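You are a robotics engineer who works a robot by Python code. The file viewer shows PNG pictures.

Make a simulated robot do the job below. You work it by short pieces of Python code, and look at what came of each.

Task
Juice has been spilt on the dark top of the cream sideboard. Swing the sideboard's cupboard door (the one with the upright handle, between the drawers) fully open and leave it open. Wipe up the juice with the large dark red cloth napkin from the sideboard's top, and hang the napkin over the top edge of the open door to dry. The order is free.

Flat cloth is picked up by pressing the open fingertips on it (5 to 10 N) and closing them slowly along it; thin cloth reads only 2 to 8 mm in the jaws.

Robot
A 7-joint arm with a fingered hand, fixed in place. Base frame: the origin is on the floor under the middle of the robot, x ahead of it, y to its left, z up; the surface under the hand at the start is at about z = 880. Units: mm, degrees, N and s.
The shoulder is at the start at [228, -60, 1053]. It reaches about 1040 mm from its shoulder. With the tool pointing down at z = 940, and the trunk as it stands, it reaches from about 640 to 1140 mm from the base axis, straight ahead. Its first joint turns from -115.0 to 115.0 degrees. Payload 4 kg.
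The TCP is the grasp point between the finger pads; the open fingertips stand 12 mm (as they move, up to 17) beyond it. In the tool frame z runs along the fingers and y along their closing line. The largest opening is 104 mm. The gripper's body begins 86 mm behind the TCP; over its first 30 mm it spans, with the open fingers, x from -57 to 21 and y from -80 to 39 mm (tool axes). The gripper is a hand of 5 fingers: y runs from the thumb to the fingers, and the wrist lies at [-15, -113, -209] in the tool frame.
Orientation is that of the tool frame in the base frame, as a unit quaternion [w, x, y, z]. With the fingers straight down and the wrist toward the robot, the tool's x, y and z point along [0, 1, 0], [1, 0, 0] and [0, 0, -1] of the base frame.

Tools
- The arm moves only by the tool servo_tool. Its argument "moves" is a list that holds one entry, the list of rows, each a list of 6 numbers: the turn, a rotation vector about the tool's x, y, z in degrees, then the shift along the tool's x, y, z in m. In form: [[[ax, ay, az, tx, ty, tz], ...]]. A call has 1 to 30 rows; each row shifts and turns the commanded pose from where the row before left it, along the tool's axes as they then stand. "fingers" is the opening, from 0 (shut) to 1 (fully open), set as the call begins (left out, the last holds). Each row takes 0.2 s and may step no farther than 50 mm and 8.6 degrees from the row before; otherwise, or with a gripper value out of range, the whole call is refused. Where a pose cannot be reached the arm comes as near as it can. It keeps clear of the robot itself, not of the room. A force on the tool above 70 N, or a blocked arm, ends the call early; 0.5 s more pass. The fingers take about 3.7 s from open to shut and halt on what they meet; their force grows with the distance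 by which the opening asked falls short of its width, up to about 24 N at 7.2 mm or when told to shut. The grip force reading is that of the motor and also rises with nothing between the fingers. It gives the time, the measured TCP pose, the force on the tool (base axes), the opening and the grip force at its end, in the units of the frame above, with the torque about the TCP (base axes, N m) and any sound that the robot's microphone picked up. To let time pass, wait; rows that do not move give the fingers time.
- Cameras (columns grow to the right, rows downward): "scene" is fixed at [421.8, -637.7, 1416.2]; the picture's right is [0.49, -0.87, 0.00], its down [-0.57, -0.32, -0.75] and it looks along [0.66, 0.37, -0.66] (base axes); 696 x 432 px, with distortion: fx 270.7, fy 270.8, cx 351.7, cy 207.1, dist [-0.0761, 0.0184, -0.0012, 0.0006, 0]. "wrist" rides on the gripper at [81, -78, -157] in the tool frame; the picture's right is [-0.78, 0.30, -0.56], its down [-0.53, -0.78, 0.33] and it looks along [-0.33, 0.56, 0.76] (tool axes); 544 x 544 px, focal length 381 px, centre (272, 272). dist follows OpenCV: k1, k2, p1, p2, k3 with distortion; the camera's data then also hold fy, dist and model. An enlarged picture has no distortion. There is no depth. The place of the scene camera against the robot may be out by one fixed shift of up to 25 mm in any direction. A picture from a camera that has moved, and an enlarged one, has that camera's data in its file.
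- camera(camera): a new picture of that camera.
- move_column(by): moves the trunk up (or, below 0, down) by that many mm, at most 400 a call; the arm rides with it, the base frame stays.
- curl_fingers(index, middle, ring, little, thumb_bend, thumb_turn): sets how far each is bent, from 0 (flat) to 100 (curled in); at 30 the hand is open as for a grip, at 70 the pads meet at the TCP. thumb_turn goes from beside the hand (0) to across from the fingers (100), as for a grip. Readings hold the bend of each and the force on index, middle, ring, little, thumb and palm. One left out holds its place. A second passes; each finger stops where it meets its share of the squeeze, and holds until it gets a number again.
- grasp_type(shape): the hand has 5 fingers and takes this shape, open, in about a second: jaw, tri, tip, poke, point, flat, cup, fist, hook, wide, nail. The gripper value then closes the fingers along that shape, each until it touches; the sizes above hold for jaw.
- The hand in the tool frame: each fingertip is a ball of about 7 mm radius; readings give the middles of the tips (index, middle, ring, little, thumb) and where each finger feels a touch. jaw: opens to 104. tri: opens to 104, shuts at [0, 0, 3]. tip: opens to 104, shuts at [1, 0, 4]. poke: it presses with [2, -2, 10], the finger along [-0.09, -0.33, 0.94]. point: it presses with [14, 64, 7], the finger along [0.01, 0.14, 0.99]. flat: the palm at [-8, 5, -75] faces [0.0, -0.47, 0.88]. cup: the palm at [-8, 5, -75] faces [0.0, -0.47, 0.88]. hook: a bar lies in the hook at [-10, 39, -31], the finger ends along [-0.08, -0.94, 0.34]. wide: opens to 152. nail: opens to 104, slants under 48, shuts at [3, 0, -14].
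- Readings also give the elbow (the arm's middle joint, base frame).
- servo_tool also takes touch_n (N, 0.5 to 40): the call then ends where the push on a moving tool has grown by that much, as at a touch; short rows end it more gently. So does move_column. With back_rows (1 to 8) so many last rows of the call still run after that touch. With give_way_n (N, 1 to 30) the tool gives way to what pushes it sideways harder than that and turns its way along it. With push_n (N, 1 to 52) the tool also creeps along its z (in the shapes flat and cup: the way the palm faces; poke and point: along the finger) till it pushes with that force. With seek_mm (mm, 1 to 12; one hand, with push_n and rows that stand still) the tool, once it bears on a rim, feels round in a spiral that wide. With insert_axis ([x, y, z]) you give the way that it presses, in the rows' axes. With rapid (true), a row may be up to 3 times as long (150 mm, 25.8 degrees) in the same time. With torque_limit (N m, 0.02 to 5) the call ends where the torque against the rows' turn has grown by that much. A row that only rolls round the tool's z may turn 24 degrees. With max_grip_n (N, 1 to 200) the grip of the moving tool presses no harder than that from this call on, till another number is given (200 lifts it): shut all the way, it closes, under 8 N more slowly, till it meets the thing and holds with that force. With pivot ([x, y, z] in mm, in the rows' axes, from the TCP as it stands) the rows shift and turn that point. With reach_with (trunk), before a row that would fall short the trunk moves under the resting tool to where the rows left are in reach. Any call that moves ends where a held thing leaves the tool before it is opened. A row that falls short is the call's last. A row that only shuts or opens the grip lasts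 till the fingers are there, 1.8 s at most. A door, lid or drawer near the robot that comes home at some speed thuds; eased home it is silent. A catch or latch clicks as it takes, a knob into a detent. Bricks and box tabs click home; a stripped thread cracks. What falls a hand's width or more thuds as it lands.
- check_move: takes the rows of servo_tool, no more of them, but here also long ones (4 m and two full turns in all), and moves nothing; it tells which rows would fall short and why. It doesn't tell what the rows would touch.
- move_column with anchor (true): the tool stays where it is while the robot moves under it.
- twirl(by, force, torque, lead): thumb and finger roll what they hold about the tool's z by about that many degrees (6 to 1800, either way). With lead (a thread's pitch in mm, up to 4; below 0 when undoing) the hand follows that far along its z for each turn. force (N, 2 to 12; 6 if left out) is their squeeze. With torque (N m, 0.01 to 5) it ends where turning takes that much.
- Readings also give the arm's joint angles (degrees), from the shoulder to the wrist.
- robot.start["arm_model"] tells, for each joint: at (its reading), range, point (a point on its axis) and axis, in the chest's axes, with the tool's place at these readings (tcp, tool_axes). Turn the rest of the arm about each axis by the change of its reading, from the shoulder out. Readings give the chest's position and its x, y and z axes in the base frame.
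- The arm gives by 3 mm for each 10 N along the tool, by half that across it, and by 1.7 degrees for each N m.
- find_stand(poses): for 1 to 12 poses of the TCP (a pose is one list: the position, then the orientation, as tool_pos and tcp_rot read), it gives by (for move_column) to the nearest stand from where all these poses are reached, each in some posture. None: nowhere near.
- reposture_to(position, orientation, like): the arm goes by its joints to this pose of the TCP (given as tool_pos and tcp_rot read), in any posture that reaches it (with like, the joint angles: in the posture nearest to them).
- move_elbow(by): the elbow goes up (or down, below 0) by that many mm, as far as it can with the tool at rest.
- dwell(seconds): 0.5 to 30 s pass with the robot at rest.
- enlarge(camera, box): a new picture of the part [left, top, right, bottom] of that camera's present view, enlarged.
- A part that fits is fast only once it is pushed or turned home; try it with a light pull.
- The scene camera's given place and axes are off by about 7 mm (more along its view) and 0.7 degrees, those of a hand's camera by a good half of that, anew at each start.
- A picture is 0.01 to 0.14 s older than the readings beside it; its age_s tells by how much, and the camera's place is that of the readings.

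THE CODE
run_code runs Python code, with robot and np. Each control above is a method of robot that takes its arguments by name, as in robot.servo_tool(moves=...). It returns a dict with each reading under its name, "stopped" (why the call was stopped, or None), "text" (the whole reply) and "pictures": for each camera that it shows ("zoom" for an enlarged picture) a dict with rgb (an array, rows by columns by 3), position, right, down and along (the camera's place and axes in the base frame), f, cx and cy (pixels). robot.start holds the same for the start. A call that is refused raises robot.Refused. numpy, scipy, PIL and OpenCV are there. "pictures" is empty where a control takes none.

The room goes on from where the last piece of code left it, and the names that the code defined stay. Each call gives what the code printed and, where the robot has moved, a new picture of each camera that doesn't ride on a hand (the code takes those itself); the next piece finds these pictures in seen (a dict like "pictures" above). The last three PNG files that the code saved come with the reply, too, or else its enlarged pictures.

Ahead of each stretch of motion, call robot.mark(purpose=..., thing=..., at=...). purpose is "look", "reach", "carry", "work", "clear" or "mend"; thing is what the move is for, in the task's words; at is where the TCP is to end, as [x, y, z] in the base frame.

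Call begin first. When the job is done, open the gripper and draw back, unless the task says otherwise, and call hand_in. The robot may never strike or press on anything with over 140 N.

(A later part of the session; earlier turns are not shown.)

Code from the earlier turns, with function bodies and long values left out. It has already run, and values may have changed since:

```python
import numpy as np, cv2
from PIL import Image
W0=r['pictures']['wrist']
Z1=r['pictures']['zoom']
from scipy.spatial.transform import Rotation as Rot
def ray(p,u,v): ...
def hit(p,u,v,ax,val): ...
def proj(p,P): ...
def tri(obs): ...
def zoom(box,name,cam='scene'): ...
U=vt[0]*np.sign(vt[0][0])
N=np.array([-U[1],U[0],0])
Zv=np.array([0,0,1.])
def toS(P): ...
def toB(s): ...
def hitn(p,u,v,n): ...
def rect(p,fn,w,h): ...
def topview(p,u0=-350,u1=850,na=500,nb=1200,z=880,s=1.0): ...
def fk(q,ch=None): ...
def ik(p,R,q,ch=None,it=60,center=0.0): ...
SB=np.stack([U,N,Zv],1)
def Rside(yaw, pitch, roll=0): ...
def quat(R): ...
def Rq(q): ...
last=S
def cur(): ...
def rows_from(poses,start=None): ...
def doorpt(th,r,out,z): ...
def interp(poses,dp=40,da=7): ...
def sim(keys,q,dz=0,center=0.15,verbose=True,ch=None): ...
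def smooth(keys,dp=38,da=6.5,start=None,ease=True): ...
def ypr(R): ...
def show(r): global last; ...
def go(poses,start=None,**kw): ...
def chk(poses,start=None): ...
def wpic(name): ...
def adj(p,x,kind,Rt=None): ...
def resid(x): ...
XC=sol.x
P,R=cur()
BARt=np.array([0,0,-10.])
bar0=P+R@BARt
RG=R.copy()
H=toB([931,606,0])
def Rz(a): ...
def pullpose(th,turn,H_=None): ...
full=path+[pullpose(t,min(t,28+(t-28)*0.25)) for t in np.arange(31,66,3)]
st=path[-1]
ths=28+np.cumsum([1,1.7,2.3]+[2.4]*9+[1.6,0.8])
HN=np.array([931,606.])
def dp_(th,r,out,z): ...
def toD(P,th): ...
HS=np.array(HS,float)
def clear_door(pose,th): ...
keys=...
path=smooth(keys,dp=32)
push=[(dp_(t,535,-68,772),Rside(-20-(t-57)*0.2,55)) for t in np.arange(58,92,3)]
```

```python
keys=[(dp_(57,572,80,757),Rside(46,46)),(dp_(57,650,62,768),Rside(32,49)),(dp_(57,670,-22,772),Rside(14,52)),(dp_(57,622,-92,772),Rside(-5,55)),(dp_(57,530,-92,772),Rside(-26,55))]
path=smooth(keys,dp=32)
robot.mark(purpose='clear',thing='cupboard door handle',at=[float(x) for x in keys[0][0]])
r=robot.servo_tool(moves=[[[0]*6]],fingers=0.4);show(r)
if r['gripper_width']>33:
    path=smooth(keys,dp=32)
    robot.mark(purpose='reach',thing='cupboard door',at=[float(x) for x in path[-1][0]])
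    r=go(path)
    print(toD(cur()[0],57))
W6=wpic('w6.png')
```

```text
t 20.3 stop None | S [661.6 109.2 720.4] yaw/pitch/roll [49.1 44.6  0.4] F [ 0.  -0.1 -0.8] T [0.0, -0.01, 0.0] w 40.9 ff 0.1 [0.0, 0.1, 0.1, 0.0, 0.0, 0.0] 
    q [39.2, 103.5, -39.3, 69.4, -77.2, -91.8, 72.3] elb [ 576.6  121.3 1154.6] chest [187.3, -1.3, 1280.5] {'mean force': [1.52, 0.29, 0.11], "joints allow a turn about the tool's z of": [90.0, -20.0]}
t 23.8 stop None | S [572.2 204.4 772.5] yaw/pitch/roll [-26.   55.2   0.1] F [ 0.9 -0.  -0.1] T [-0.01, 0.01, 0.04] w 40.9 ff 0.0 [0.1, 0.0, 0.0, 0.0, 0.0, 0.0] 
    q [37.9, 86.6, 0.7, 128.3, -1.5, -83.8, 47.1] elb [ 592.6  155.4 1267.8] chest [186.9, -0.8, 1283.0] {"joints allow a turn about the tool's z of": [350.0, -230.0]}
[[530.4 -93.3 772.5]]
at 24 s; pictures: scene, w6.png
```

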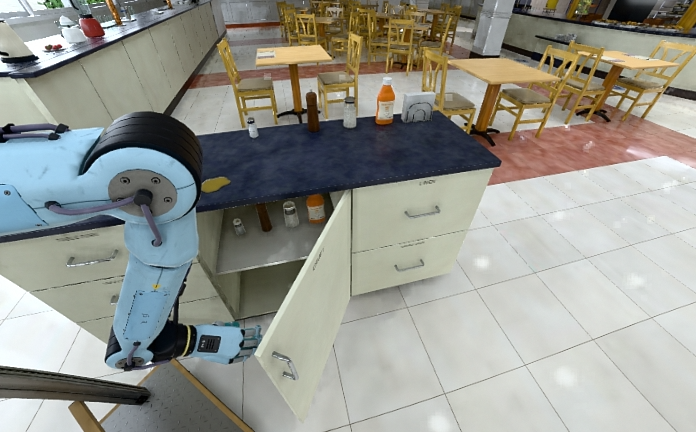

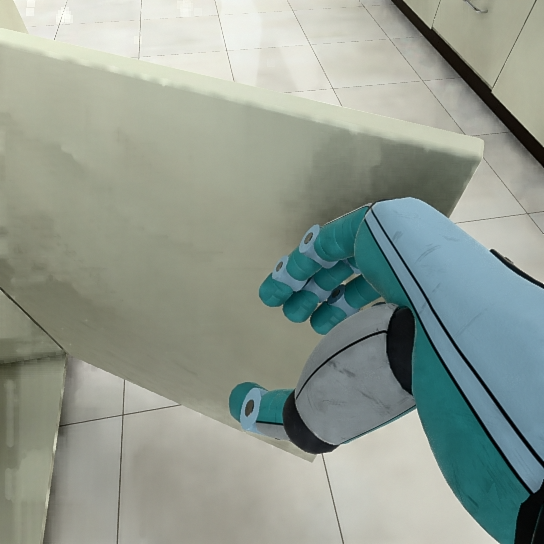

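```python
def pushpose(t): return (dp_(t,530,-68,772),Rside(-26,55))
ths=54.3+np.cumsum([0.9,0.9,0.7,0.7,1,1.4,1.8]+[2.1]*9+[1.7,1.2,0.7]);print(ths[-1])
path=[pushpose(t) for t in ths]
chk(path+[pushpose(t) for t in (90,95,100,105,110,115)])
robot.mark(purpose='work',thing='cupboard door',at=[float(x) for x in path[-1][0]])
r=go(path)
W7=wpic('w7.png')
```

```text
84.2
25 would fall short: row 24, 25 (row 24: the arm is stretched; short by 6.0 mm and 0.0 degrees; the last pose is in reach with the trunk moved by -100.0 mm; with reach_with the robot looks for a place from which the rows are in reach)
t 28.0 stop None | S [822.1  83.4 773.3] yaw/pitch/roll [-26.   54.7  -0.3] F [ 0.  -0.8  0.6] T [-0.02, 0.0, -0.02] w 40.9 ff 0.0 [0.1, 0.0, 0.0, 0.0, 0.0, 0.1] 
    q [48.8, 81.8, -8.3, 94.4, -22.5, -48.5, 61.6] elb [ 595.4   70.7 1303.8] chest [187.0, -1.3, 1283.0] {"joints allow a turn about the tool's z of": [190.0, -320.0]}
at 28 s; pictures: scene, w7.png
```

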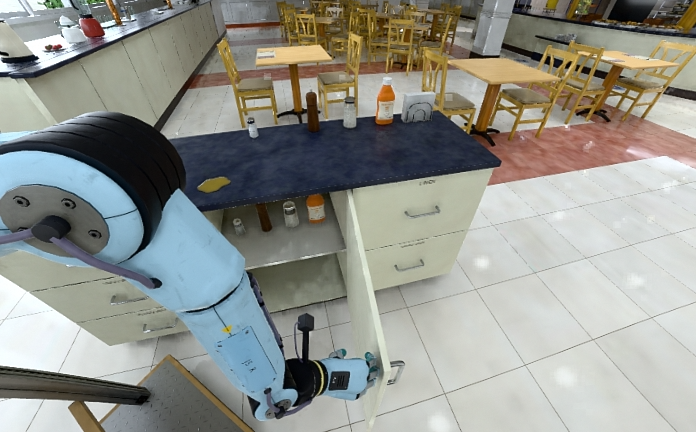

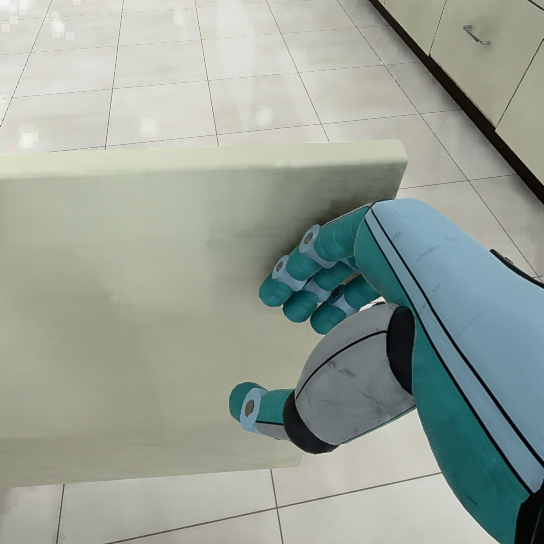

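```python
st=path[-1]
path=[pushpose(t) for t in np.arange(85,108.1,1)]
robot.mark(purpose='work',thing='cupboard door',at=[float(x) for x in path[-1][0]])
r=go(path,st,touch_n=6)
W8=wpic('w8.png')
```

```text
t 35.5 stop stopped in row 20: the force on the tool changed by as much as was asked; the commanded pose now lies on the row's line, as far along as the tool got | S [985.7  73.4 772.4] yaw/pitch/roll [-26.1  54.7  -0.2] F [-4.3  1.  -0.1] T [-0.1, -0.08, -0.05] w 40.5 ff 0.1 [5.1, 0.0, 0.0, 0.0, 0.1, 0.0] 
    q [54.6, 91.8, 0.8, 55.7, -43.6, -20.6, 77.7] elb [ 593.5   35.  1229.7] chest [186.8, -1.2, 1283.0] {'touch': [[11.4, 39.7, -7.7], None, None, None, None], "joints allow a turn about the tool's z of": [70.0, -50.0], 'stopped in row 20': "the force on the tool changed by as much as was asked; the commanded pose now lies on the row's line, as far along as the tool got"}
at 36 s; pictures: scene, w8.png
```

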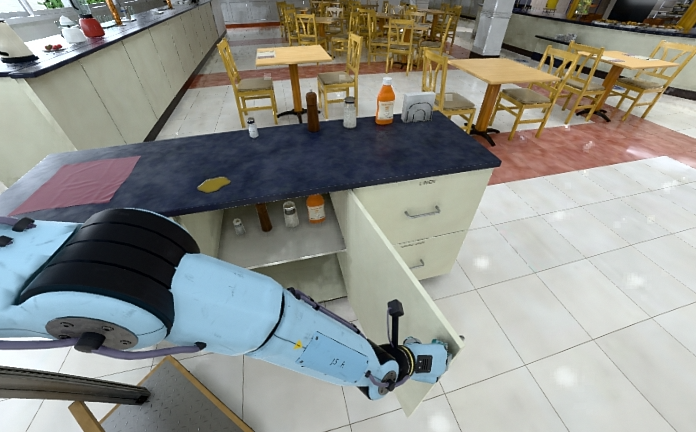

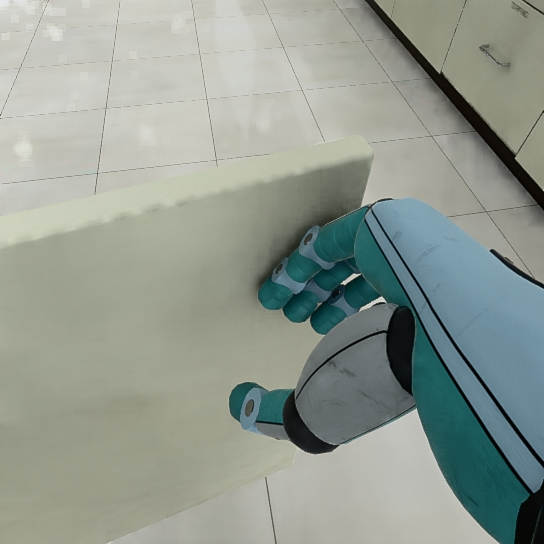

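```python
z1=adj(Z1,XC,'s');w0=adj(W0,XC,'w');w8=adj(W8,XC,'w')
for n,(u,v) in dict(n1=(21,255),n2=(284,221),n3=(363,113),n4=(165,133),j=(540,181)).items(): print(n,toS(hit(z1,u,v,2,877)))
P,R=cur();cpt=P+R@np.array([11.4,39.7,-7.7]);print('contact',toS(cpt),toD(cpt,100))
for z in (844,848,852): print(z,toD(np.array([hit(w8,u,v,2,z) for u,v in((0,217),(360,135),(0,246),(372,153))]),100))
Image.fromarray(topview(z1,z=877)).save('t1.png');Image.fromarray(topview(w0,z=877)).save('t2.png')
keys=[(toB([900,110,850]),Rside(-22,60)),(toB([650,390,985]),Rside(-8,78)),(toB([230,760,985]),Rside(8,90)),(toB([60,832,912]),Rside(10,90))]
path=smooth(keys,dp=46);chk(path)
res=sim(keys,last['joint angles'],ch=np.array(last['chest position']))
```

```text
n1 [-174.7  670.9  877. ]
n2 [126.  672.7 877. ]
n3 [126.  977.7 877. ]
n4 [-171.5  977.   877. ]
j [459.9 693.2 877. ]
contact [1023.5   60.3  785.4] [[553.2 -15.3 785.4]]
844 [[444.8   2.7 844. ]
 [593.1   2.  844. ]
 [445.4 -12.2 844. ]
 [591.8 -11.3 844. ]]
848 [[447.1  -2.3 848. ]
 [589.6  -3.  848. ]
 [447.7 -16.7 848. ]
 [588.3 -15.7 848. ]]
852 [[449.5  -7.3 852. ]
 [586.   -8.  852. ]
 [450.  -21.1 852. ]
 [584.8 -20.2 852. ]]
30 every row is in reach
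    [900. 110. 850.] q [ 47.   73.8  -6.1  87.1 -28.6 -30.2  63.7] err 0.000 elb [ 590.8   84.2 1363.8] wr [ 750.8   43.3 1023.7]
    [650. 390. 985.] q [ -6.6  48.4 -20.5 123.8  16.3 -23.4  38.6] err 0.000 elb [ 389.2  356.9 1537.5] wr [ 529.6  348.1 1186.5]
    [230. 760. 985.] q [-81.3  75.8 -57.9  84.9  29.6  39.8  71.4] err 0.000 elb [ -55.5  442.3 1367. ] wr [ 119.9  729.3 1194.3]
    [ 60. 832. 912.] q [-79.9  87.5 -51.   51.1  18.6  58.6  95. ] err 0.000 elb [ -53.8  453.1 1277.2] wr [ -49.   797.5 1121.3]
at 36 s; pictures: scene, t1.png, t2.png
```

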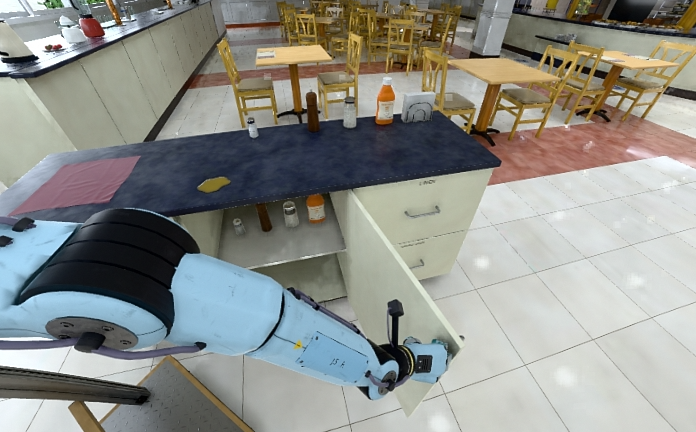

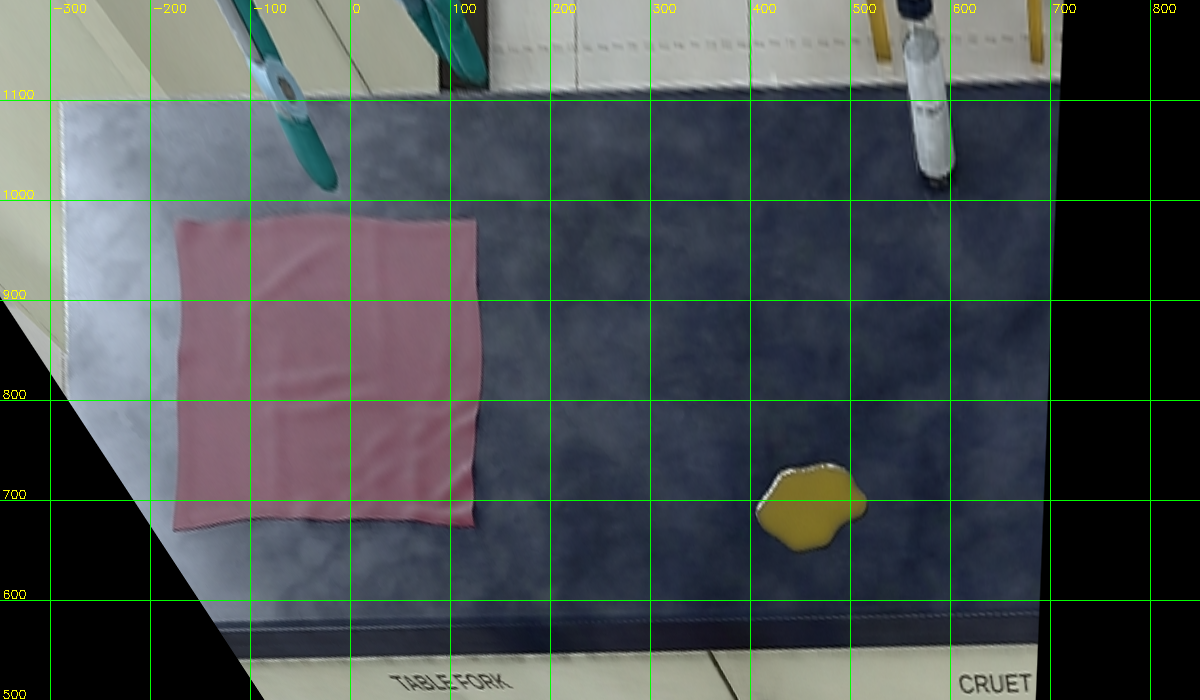

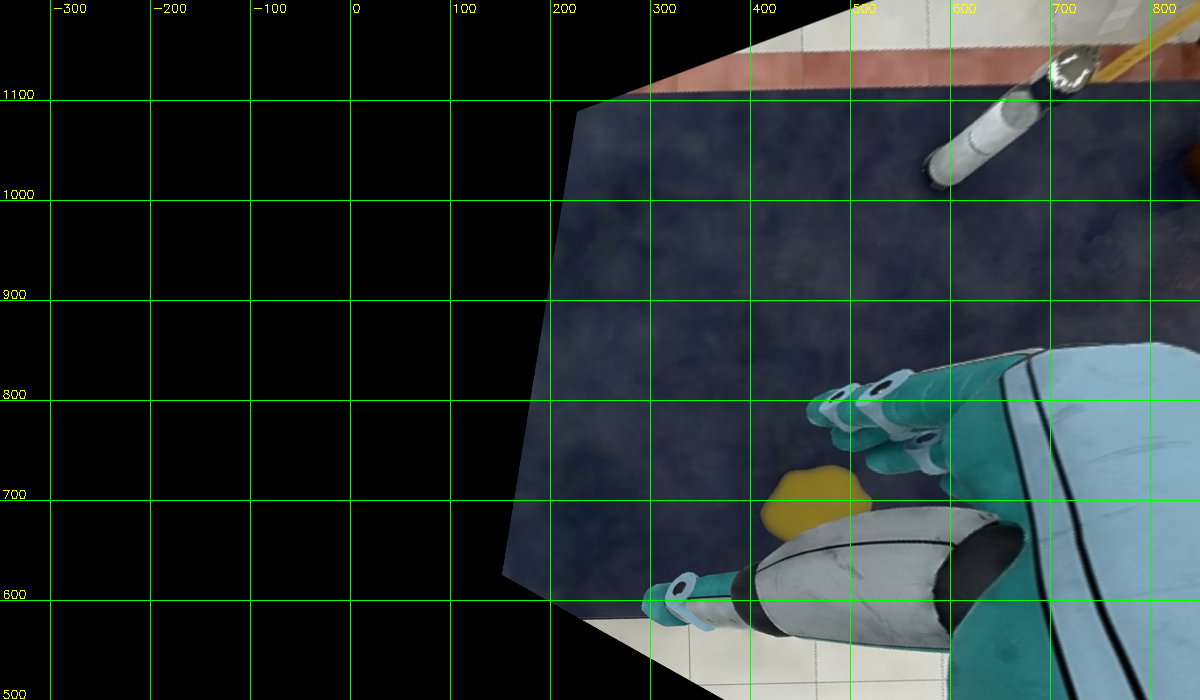

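```python
keys=[(toB([900,112,845]),Rside(-22,60)),(toB([650,360,960]),Rside(-8,78)),(toB([230,735,965]),Rside(8,90)),(toB([55,832,906]),Rside(10,90))]
path=smooth(keys,dp=46);chk(path)
robot.mark(purpose='reach',thing='large dark red cloth napkin',at=[float(x) for x in toB([55,832,890])])
r=go(path,fingers=0.75)
W9=wpic('w9.png')
Z8=zoom([0,110,280,290],'z8.png')
print(r['fingertips'])
```

```text
29 every row is in reach
t 42.6 stop None | S [ 52.6 830.5 910.1] yaw/pitch/roll [10.2 89.9  0.1] F [0.4 0.1 0. ] T [-0.04, 0.0, 0.0] w 78.6 ff 0.0 [0.1, 0.0, 0.1, 0.0, 0.0, 0.0] 
    q [-83.7, 91.4, -62.2, 52.5, 32.8, 60.2, 89.0] elb [ -74.2  440.9 1254.9] chest [187.6, 1.1, 1283.6] {"joints allow a turn about the tool's z of": [20.0, -180.0]}
[[6.2, 46.0, 4.3], [-11.0, 46.0, 4.0], [-27.3, 46.8, 0.2], [-41.4, 46.7, -14.4], [-0.5, -46.7, 3.0]]
at 43 s; pictures: scene, w9.png, z8.png
```

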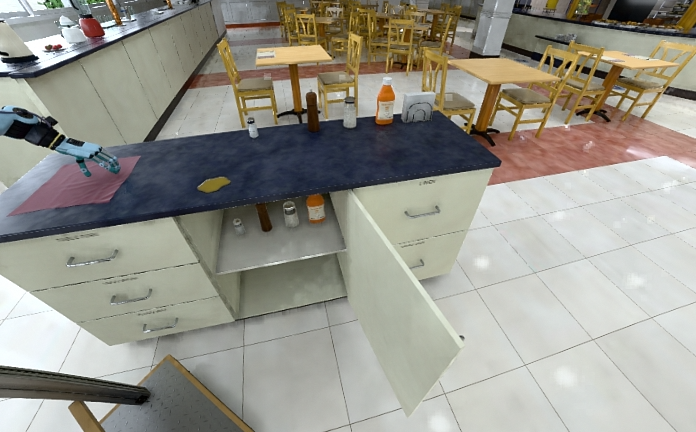

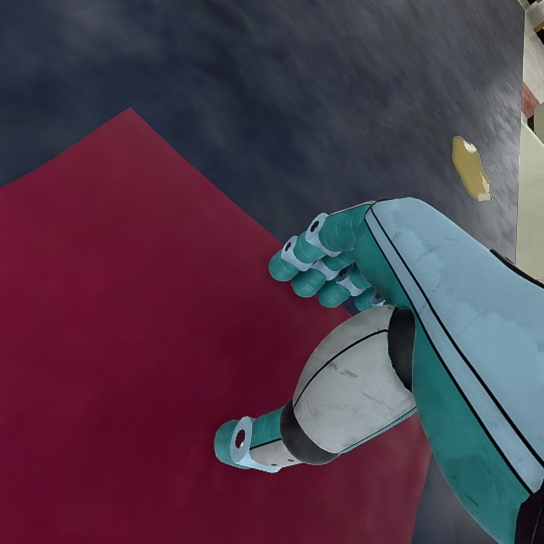

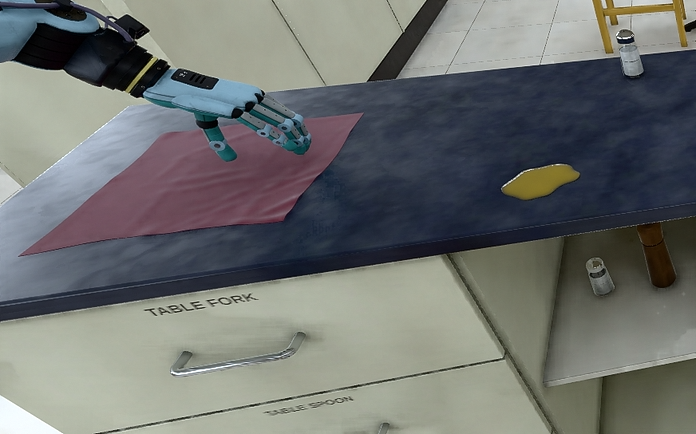

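```python
SD0=seen['scene']
ZD0=zoom([320,170,500,430],'zd0.png')
w9=adj(W9,XC,'w');print([toS(hit(w9,u,v,2,878)) for u,v in ((130,107),(275,237),(345,313))])
robot.mark(purpose='reach',thing='large dark red cloth napkin',at=[float(x) for x in toB([53,831,890])])
r=robot.servo_tool(moves=[[[0,0,0,0,0,0.006],[0,0,0,0,0,0.004]]+[[0]*6]*6],push_n=7);show(r)
```

```text
[array([133.8, 971.7, 878. ]), array([139.2, 852.1, 878. ]), array([132.9, 778. , 878. ])]
t 44.6 stop None | S [ 52.8 831.5 891.9] yaw/pitch/roll [10.3 90.  -0.5] F [-0.9 -1.6  7.8] T [-0.26, -0.15, -0.04] w 77.0 ff 0.1 [0.1, 0.0, 0.0, 0.0, 0.0, 0.1] 
    q [-82.8, 93.4, -62.1, 49.8, 32.3, 60.7, 90.8] elb [ -69.2  444.2 1241.1] chest [187.3, 0.8, 1283.7] {'mean force': [-0.88, 0.03, 5.73], "joints allow a turn about the tool's z of": [20.0, -180.0]}
at 45 s; pictures: scene, zd0.png
```

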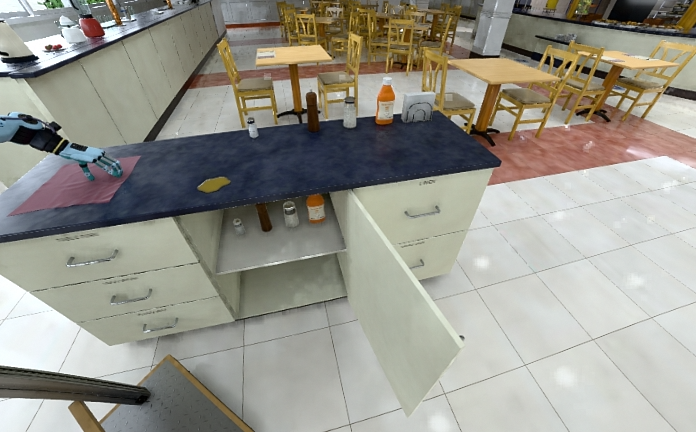

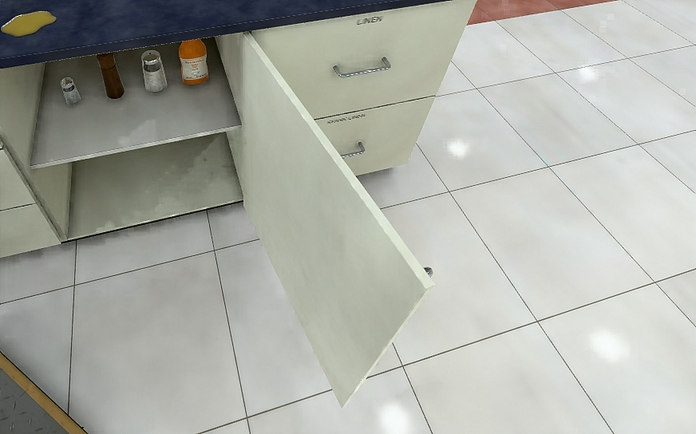

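```python
r=robot.servo_tool(moves=[[[0]*6]*15],push_n=7,fingers=0);show(r)
print(r['fingertips'],r['bend'])
W10=wpic('w10.png')
Z9=zoom([0,130,160,230],'z9.png')
```

```text
t 51.6 stop None | S [ 52.7 829.8 892.1] yaw/pitch/roll [10.2 90.  -0. ] F [-0.2 -1.4  8.6] T [-0.01, 0.02, -0.03] w 0.0 ff 24.2 [0.1, 0.0, 0.1, 0.1, 0.0, 0.0] 
    q [-82.7, 93.1, -61.7, 50.2, 32.5, 60.3, 90.4] elb [ -69.   443.  1241.6] chest [187.4, 0.8, 1283.7] {'mean force': [-1.33, -0.23, 7.39], "joints allow a turn about the tool's z of": [20.0, -180.0]}
[[5.7, 2.6, 3.5], [-9.7, 1.9, 5.0], [-27.1, 0.1, 0.0], [-42.5, 3.0, -11.4], [-0.3, -8.0, 3.2]] [70.0, 71.0, 72.0, 72.0, 70.0, 100.0]
at 52 s; pictures: scene, w10.png, z9.png
```

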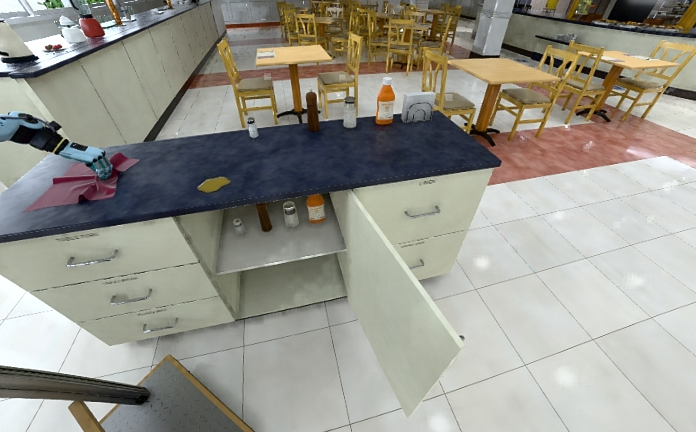

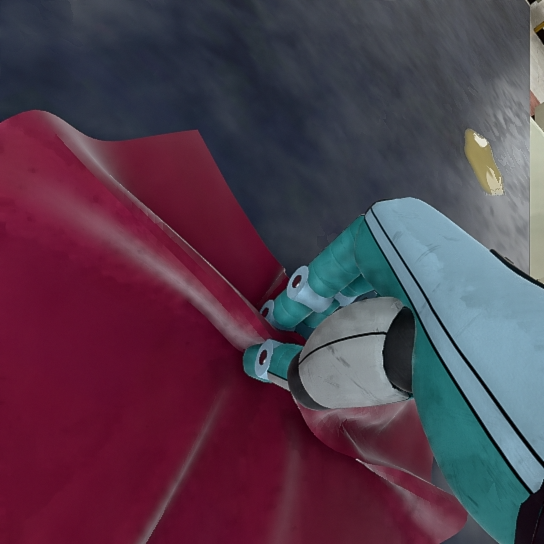

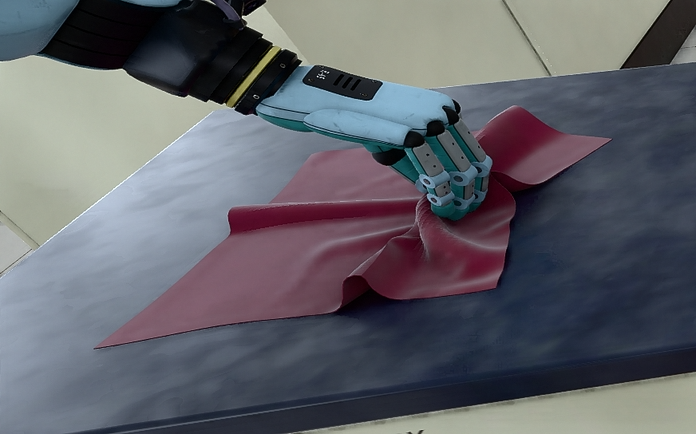

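```python
P,R=cur()
p1=[(P+[0,0,5],R),(P+[0,0,15]+3*U,R)]
keys=[(toB([100,812,930]),Rside(9,90)),(toB([300,715,925]),Rside(4,90)),(toB([370,698,897]),Rside(2,90))]
path=p1+smooth(keys,dp=28,start=p1[-1]);chk(path)
robot.mark(purpose='carry',thing='large dark red cloth napkin',at=[float(x) for x in path[-1][0]])
r=go(path)
W11=wpic('w11.png')
Z10=zoom([80,125,270,240],'z10.png')
```

```text
16 every row is in reach
t 56.4 stop None | S [372.6 699.8 894.2] yaw/pitch/roll [ 2.3 90.3  0.4] F [ 0.7 -1.   1. ] T [0.03, 0.01, -0.02] w 0.0 ff 23.5 [0.0, 0.0, 0.0, 0.0, 0.0, 0.1] 
    q [-68.9, 80.9, -52.8, 91.1, 37.9, 25.9, 62.2] elb [  20.7  488.2 1324.7] chest [187.6, 0.5, 1282.3] {"joints allow a turn about the tool's z of": [120.0, -100.0]}
at 57 s; pictures: scene, w11.png, z10.png
```

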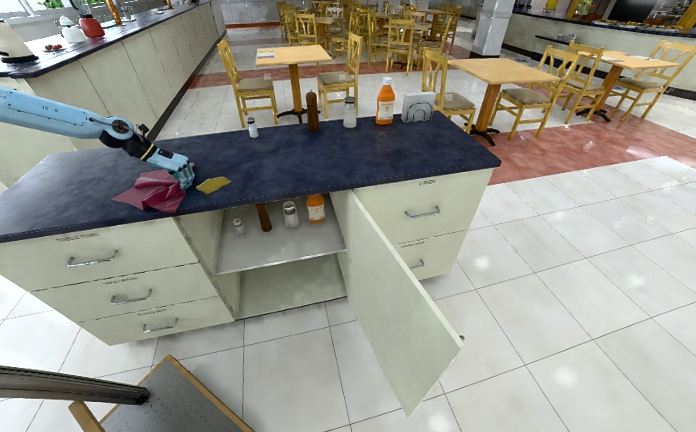

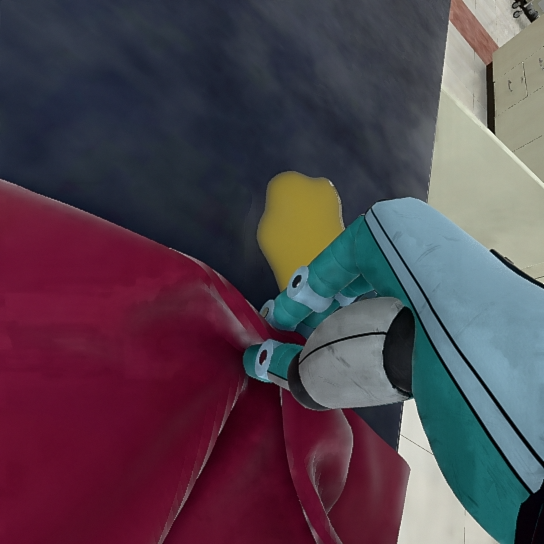

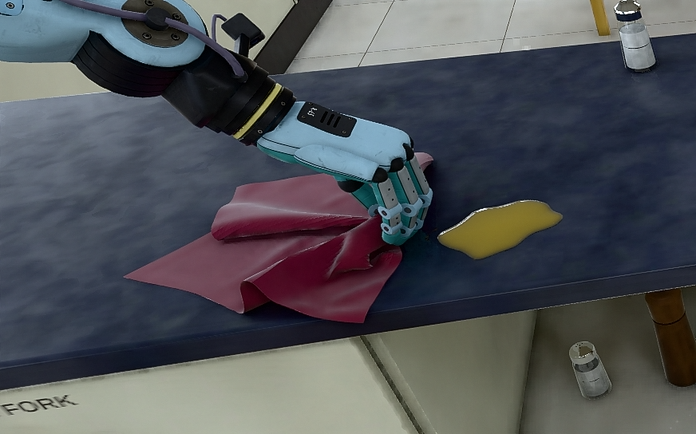

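```python
w11=adj(W11,XC,'w');print([toS(hit(w11,u,v,2,879)) for u,v in ((258,235),(283,172),(330,180),(342,225),(278,285),(450,0),(400,440))])
P,R=cur();RW=Rside(2,90)
path=[(toB([u,700,P[2]]),RW) for u in [373,375,379,386]+list(np.arange(396,480,10))]
robot.mark(purpose='work',thing='juice',at=[float(x) for x in path[-1][0]])
r=go(path,push_n=5)
W12=wpic('w12.png')
Z11=zoom([130,145,270,230],'z11.png')
```

```text
[array([439.8, 725.4, 879. ]), array([499. , 729.4, 879. ]), array([527.5, 693.2, 879. ]), array([497. , 670.7, 879. ]), array([418.4, 700.4, 879. ]), array([1133.8,  601. ,  879. ]), array([376.8, 581.3, 879. ])]
t 60.0 stop None | S [477.  700.3 893.6] yaw/pitch/roll [ 1.6 89.8 -0.3] F [-1.8  0.7  4.2] T [0.07, 0.05, 0.0] w 0.0 ff 24.3 [0.0, 0.1, 0.0, 0.1, 0.0, 0.1] 
    q [-57.0, 81.2, -51.4, 85.8, 36.4, 22.7, 56.5] elb [ 105.7  512.5 1324.5] chest [187.5, 0.4, 1282.3] {"joints allow a turn about the tool's z of": [100.0, -210.0]}
at 60 s; pictures: scene, w12.png, z11.png
```

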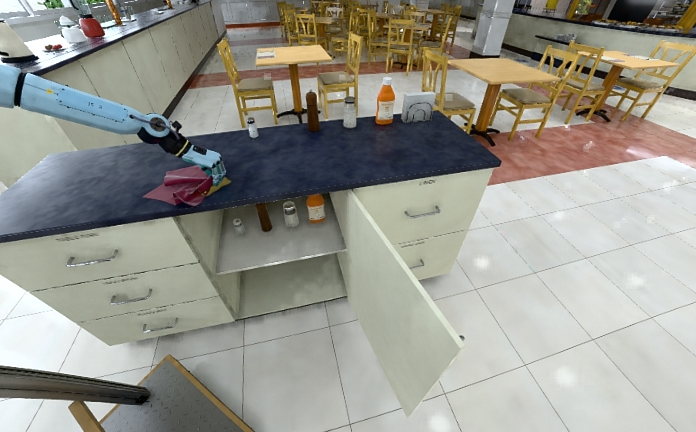

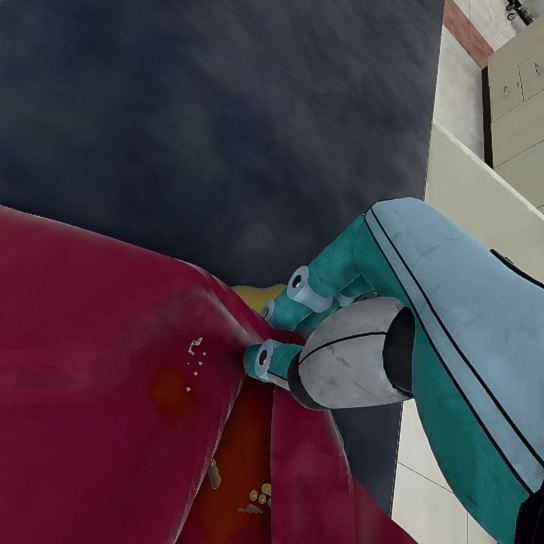

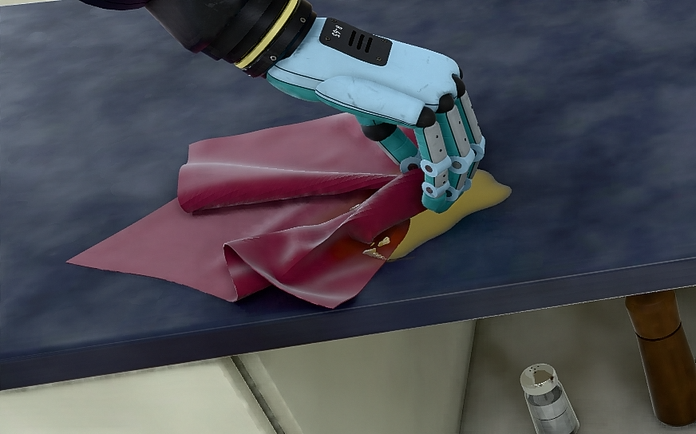

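```python
P,R=cur()
us=477+np.arange(1,29)*4.5
path=[(toB([u,700-20*np.sin((k+1)/14*2*np.pi),P[2]]),RW) for k,u in enumerate(us)]
robot.mark(purpose='work',thing='juice',at=[float(x) for x in path[-1][0]])
r=go(path,push_n=5)
W13=wpic('w13.png')
Z12=zoom([160,140,300,225],'z12.png')
```

```text
t 66.4 stop None | S [604.  701.  892.4] yaw/pitch/roll [ 2.3 89.5  0.3] F [-1.7  1.3  4.2] T [0.04, 0.03, -0.03] w 0.0 ff 24.0 [0.0, 0.4, 0.0, 0.1, 0.0, 0.0] 
    q [-41.2, 82.5, -49.1, 73.5, 33.5, 22.9, 50.2] elb [ 219.6  515.2 1316. ] chest [187.7, 0.2, 1282.3] {'touch': [None, [-13.7, 0.0, 12.5], None, None, None], "joints allow a turn about the tool's z of": [60.0, -150.0]}
at 67 s; pictures: scene, w13.png, z12.png
```

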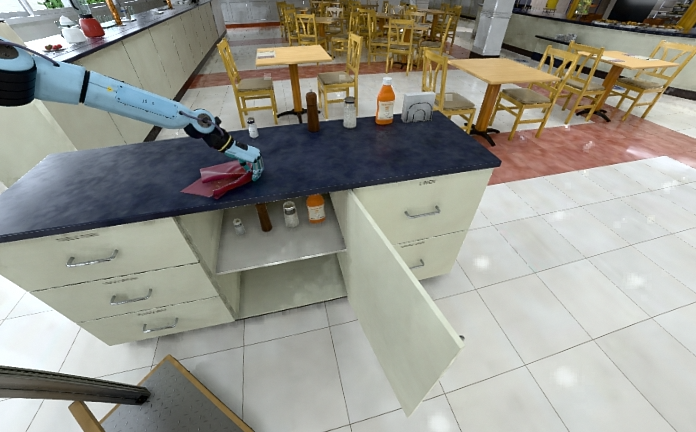

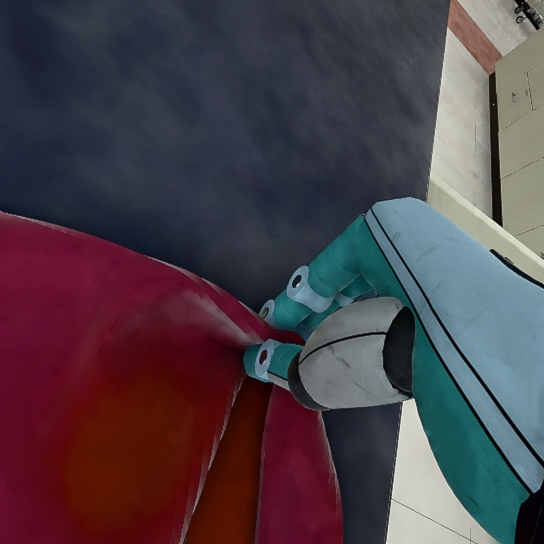

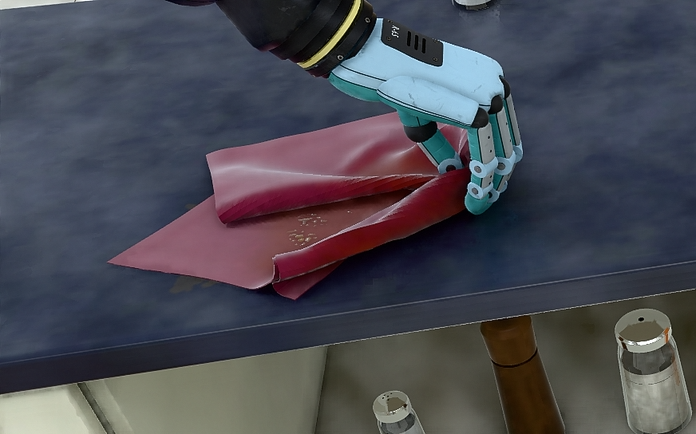

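```python
Z13=zoom([175,160,255,210],'z13.png')
Image.fromarray(topview(adj(Z13,XC,'s'),300,700,570,850,z=879,s=2.5)).save('t1.png')
Image.fromarray(topview(z1,300,700,570,850,z=879,s=2.5)).save('t2.png')
```

```text
at 68 s; pictures: z13.png, t1.png, t2.png
```

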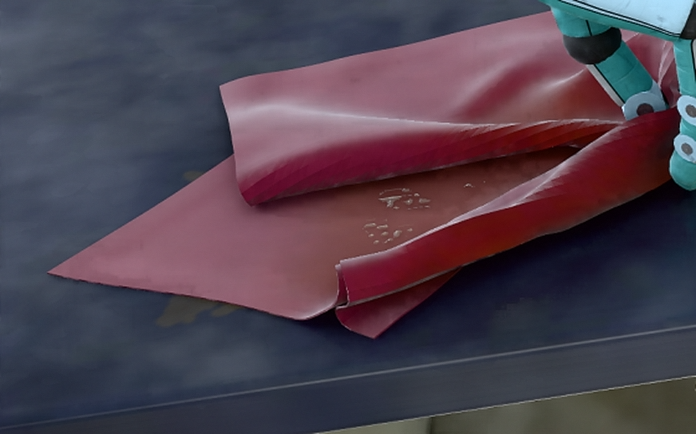

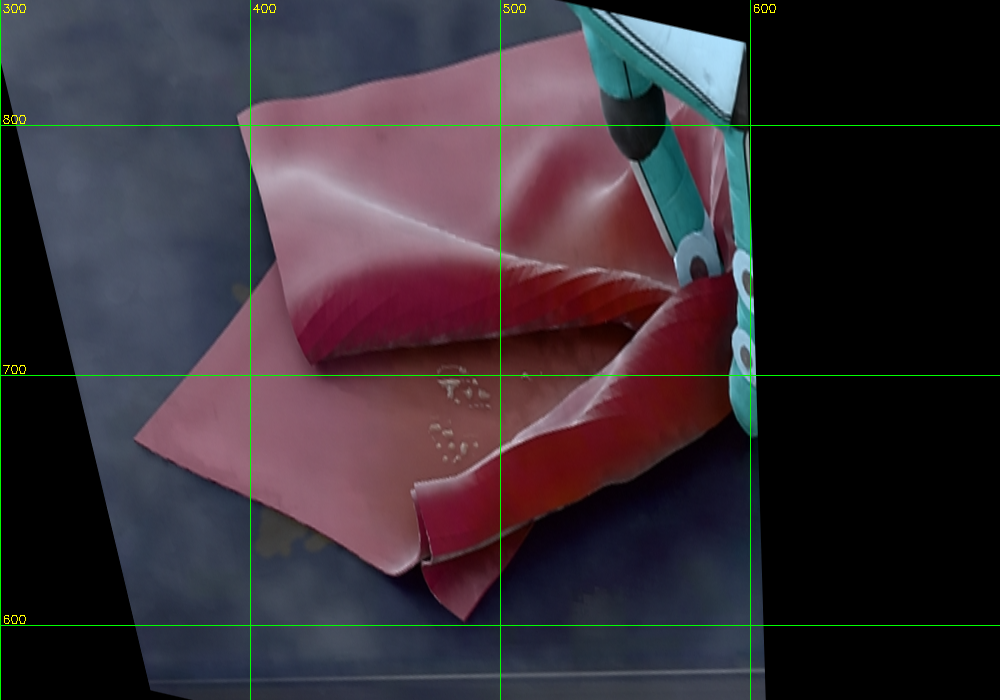

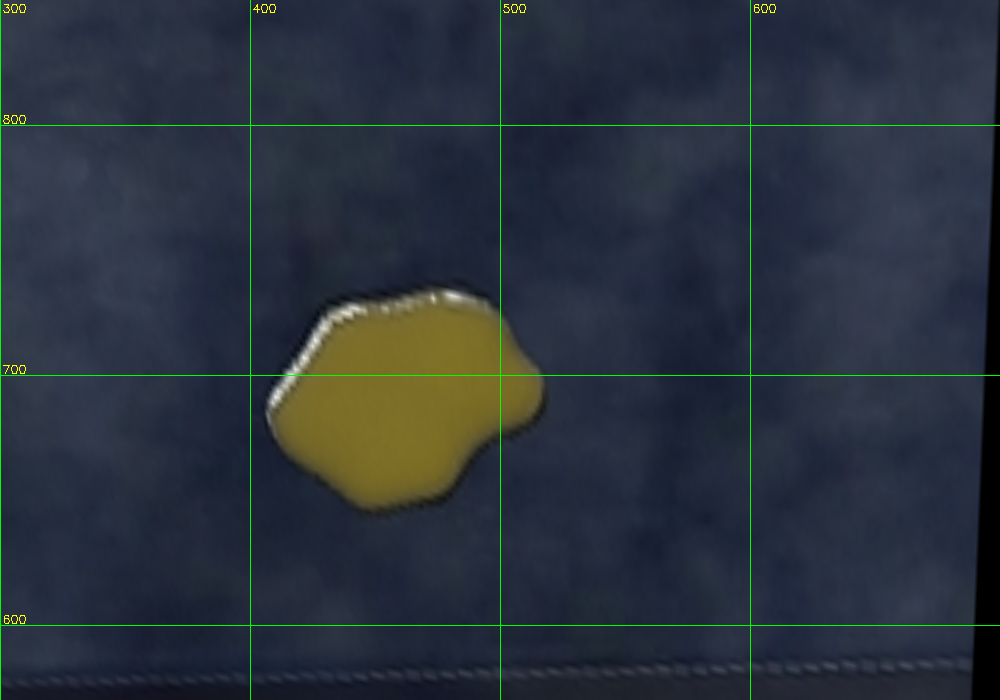

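```python
P,R=cur()
us=604+np.arange(1,31)*5.5
path=[(toB([u,700+25*((k+1)/30)**2,P[2]]),RW) for k,u in enumerate(us)]
chk(path)
robot.mark(purpose='work',thing='juice',at=[float(x) for x in path[-1][0]])
r=go(path,push_n=5)
def look():
    Z=zoom([165,145,305,220],'z13.png')
    Zq=robot.enlarge(camera='scene',box=[175,160,265,215])['pictures']['zoom']
    Image.fromarray(topview(adj(Zq,XC,'s'),300,700,570,850,z=879,s=2.5)).save('t1.png');return Zq
Z14=look()
```

```text
30 every row is in reach
t 74.7 stop None | S [767.7 722.4 891.8] yaw/pitch/roll [ 1.7 90.  -0.1] F [-1.4 -0.   4. ] T [0.02, 0.04, 0.01] w 0.0 ff 24.0 [0.1, 0.1, 0.1, 0.0, 0.1, 0.0] 
    q [-15.5, 96.1, -55.3, 26.0, 28.2, 43.8, 56.1] elb [ 401.3  445.6 1215.3] chest [187.1, 0.1, 1281.2] {"joints allow a turn about the tool's z of": [0.0, -70.0]}
at 75 s; pictures: scene, z13.png, t1.png
```

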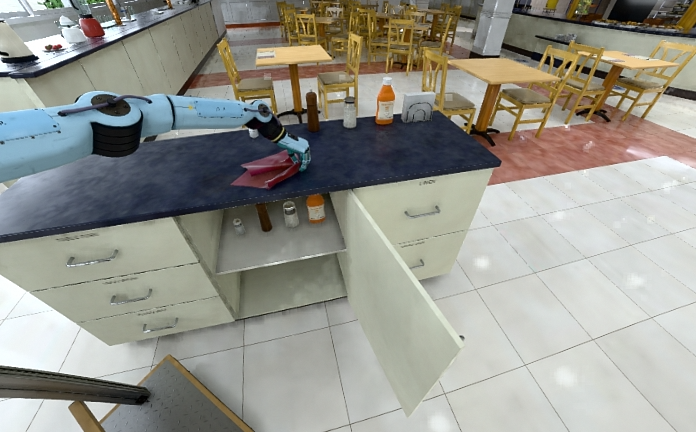

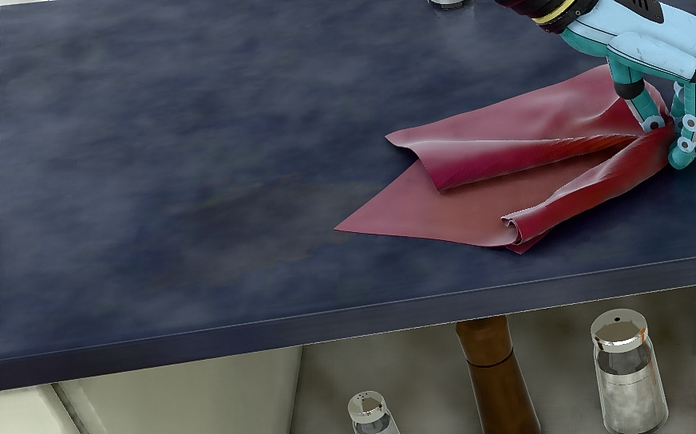

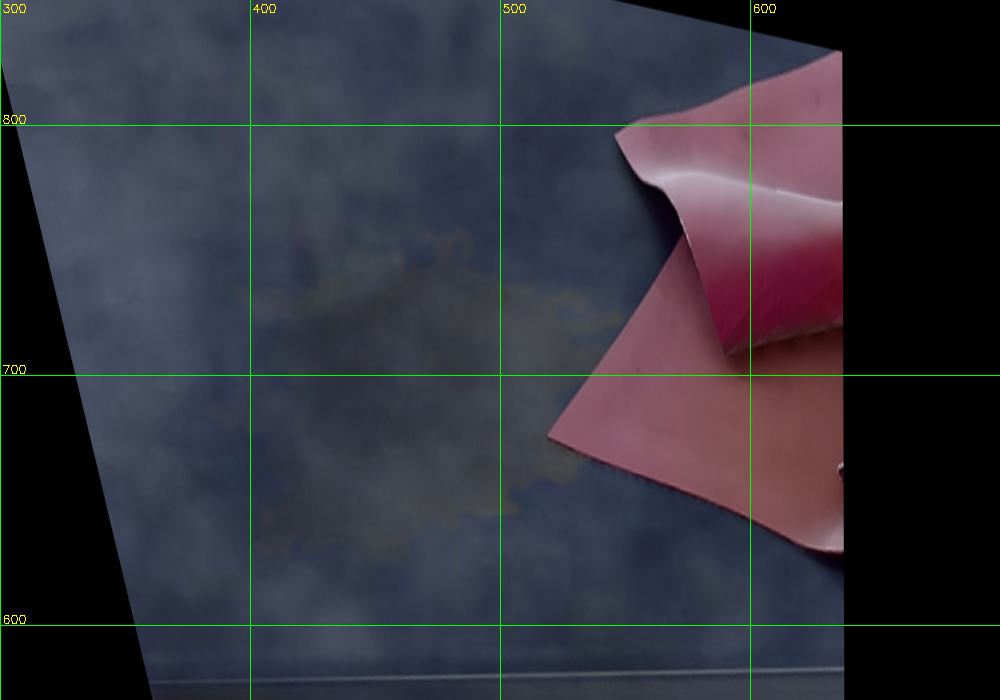

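```python
def film(Z,u0=300,u1=700,na=570,nb=850,s=2.5):
    p=adj(Z,XC,'s');w=int((u1-u0)*s);h=int((nb-na)*s)
    im=rect(p,lambda j,i:(u0+j/s)[:,None]*U+(nb-i/s)[:,None]*N+879*Zv,w,h).astype(np.float32)
    im=cv2.GaussianBlur(im,(0,0),2)
    return (im[...,0]+im[...,1])/2-im[...,2],im
for nm,Z in (('f1.png',Z13),('f2.png',Z14)):
    y,im=film(Z);Image.fromarray(np.clip((y+28)*8,0,255).astype(np.uint8)).save(nm)
    for u,n in ((409,633),(397,733),(380,620),(450,690),(500,660),(500,610)):
        print((u,n),im[int((850-n)*2.5),int((u-300)*2.5)],end=' ')
    print()
```

```text
(409, 633) [61.6 61.3 61.3] (397, 733) [63.9 64.9 66.3] (380, 620) [54.3 63.9 75.7] (450, 690) [115.8  72.2  78.6] (500, 660) [103.5  18.   28.2] (500, 610) [17. 17. 38.] 
(409, 633) [51.5 55.3 65.8] (397, 733) [56.9 62.8 74.8] (380, 620) [56.9 66.3 78.5] (450, 690) [49.2 53.4 67.1] (500, 660) [61.3 64.5 72.9] (500, 610) [45.6 54.3 72.1]
at 75 s; pictures: f1.png, f2.png
```

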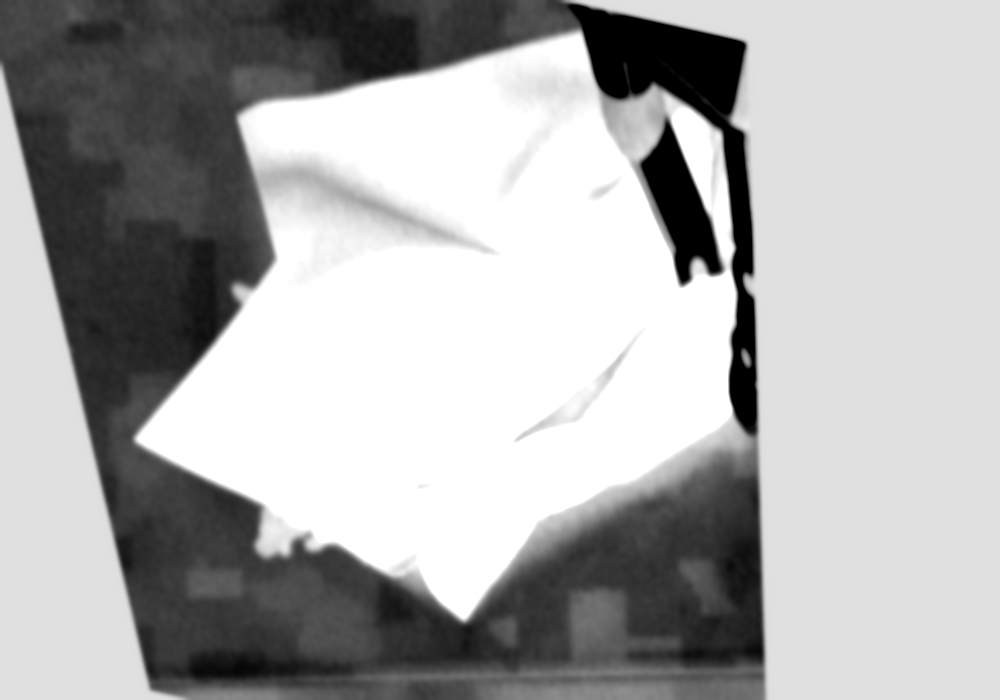

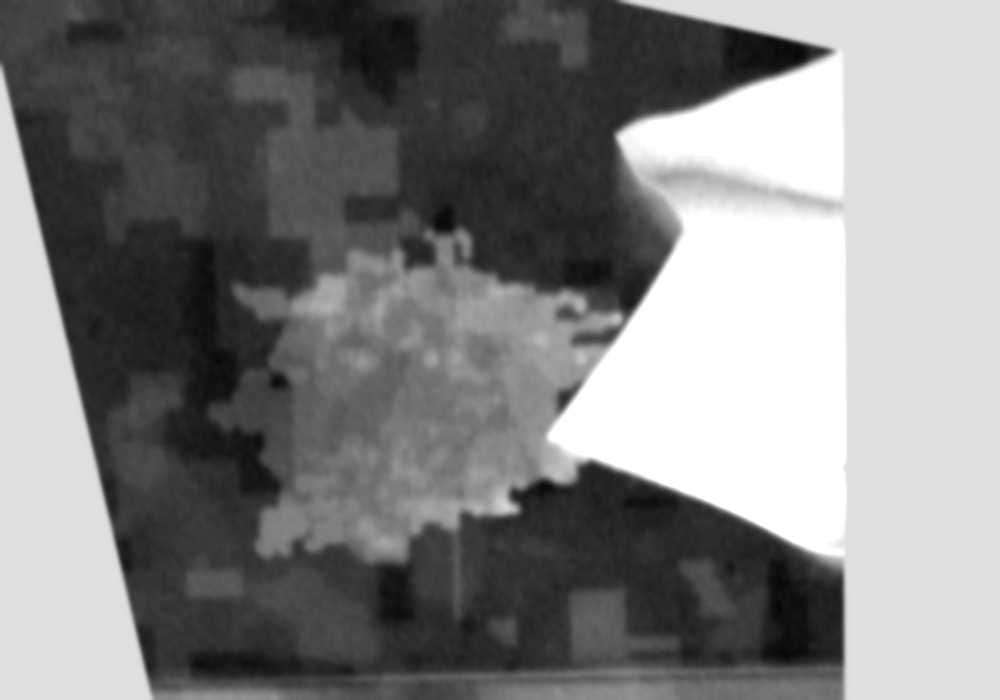

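```python
import time
time.sleep(3)
Z15=look()
y,im=film(Z15);Image.fromarray(np.clip((y+28)*8,0,255).astype(np.uint8)).save('f2.png')
for u,n in ((409,633),(397,733),(380,620),(450,690),(500,660),(500,610)):
    print((u,n),im[int((850-n)*2.5),int((u-300)*2.5)],end=' ')
```

```text
(409, 633) [51.4 55.2 65.7] (397, 733) [57.4 62.6 75.4] (380, 620) [57.4 66.5 78.8] (450, 690) [48.5 53.6 67.4] (500, 660) [59.9 63.5 73.4] (500, 610) [46.2 54.2 72.4]
at 75 s; pictures: z13.png, t1.png, f2.png
```

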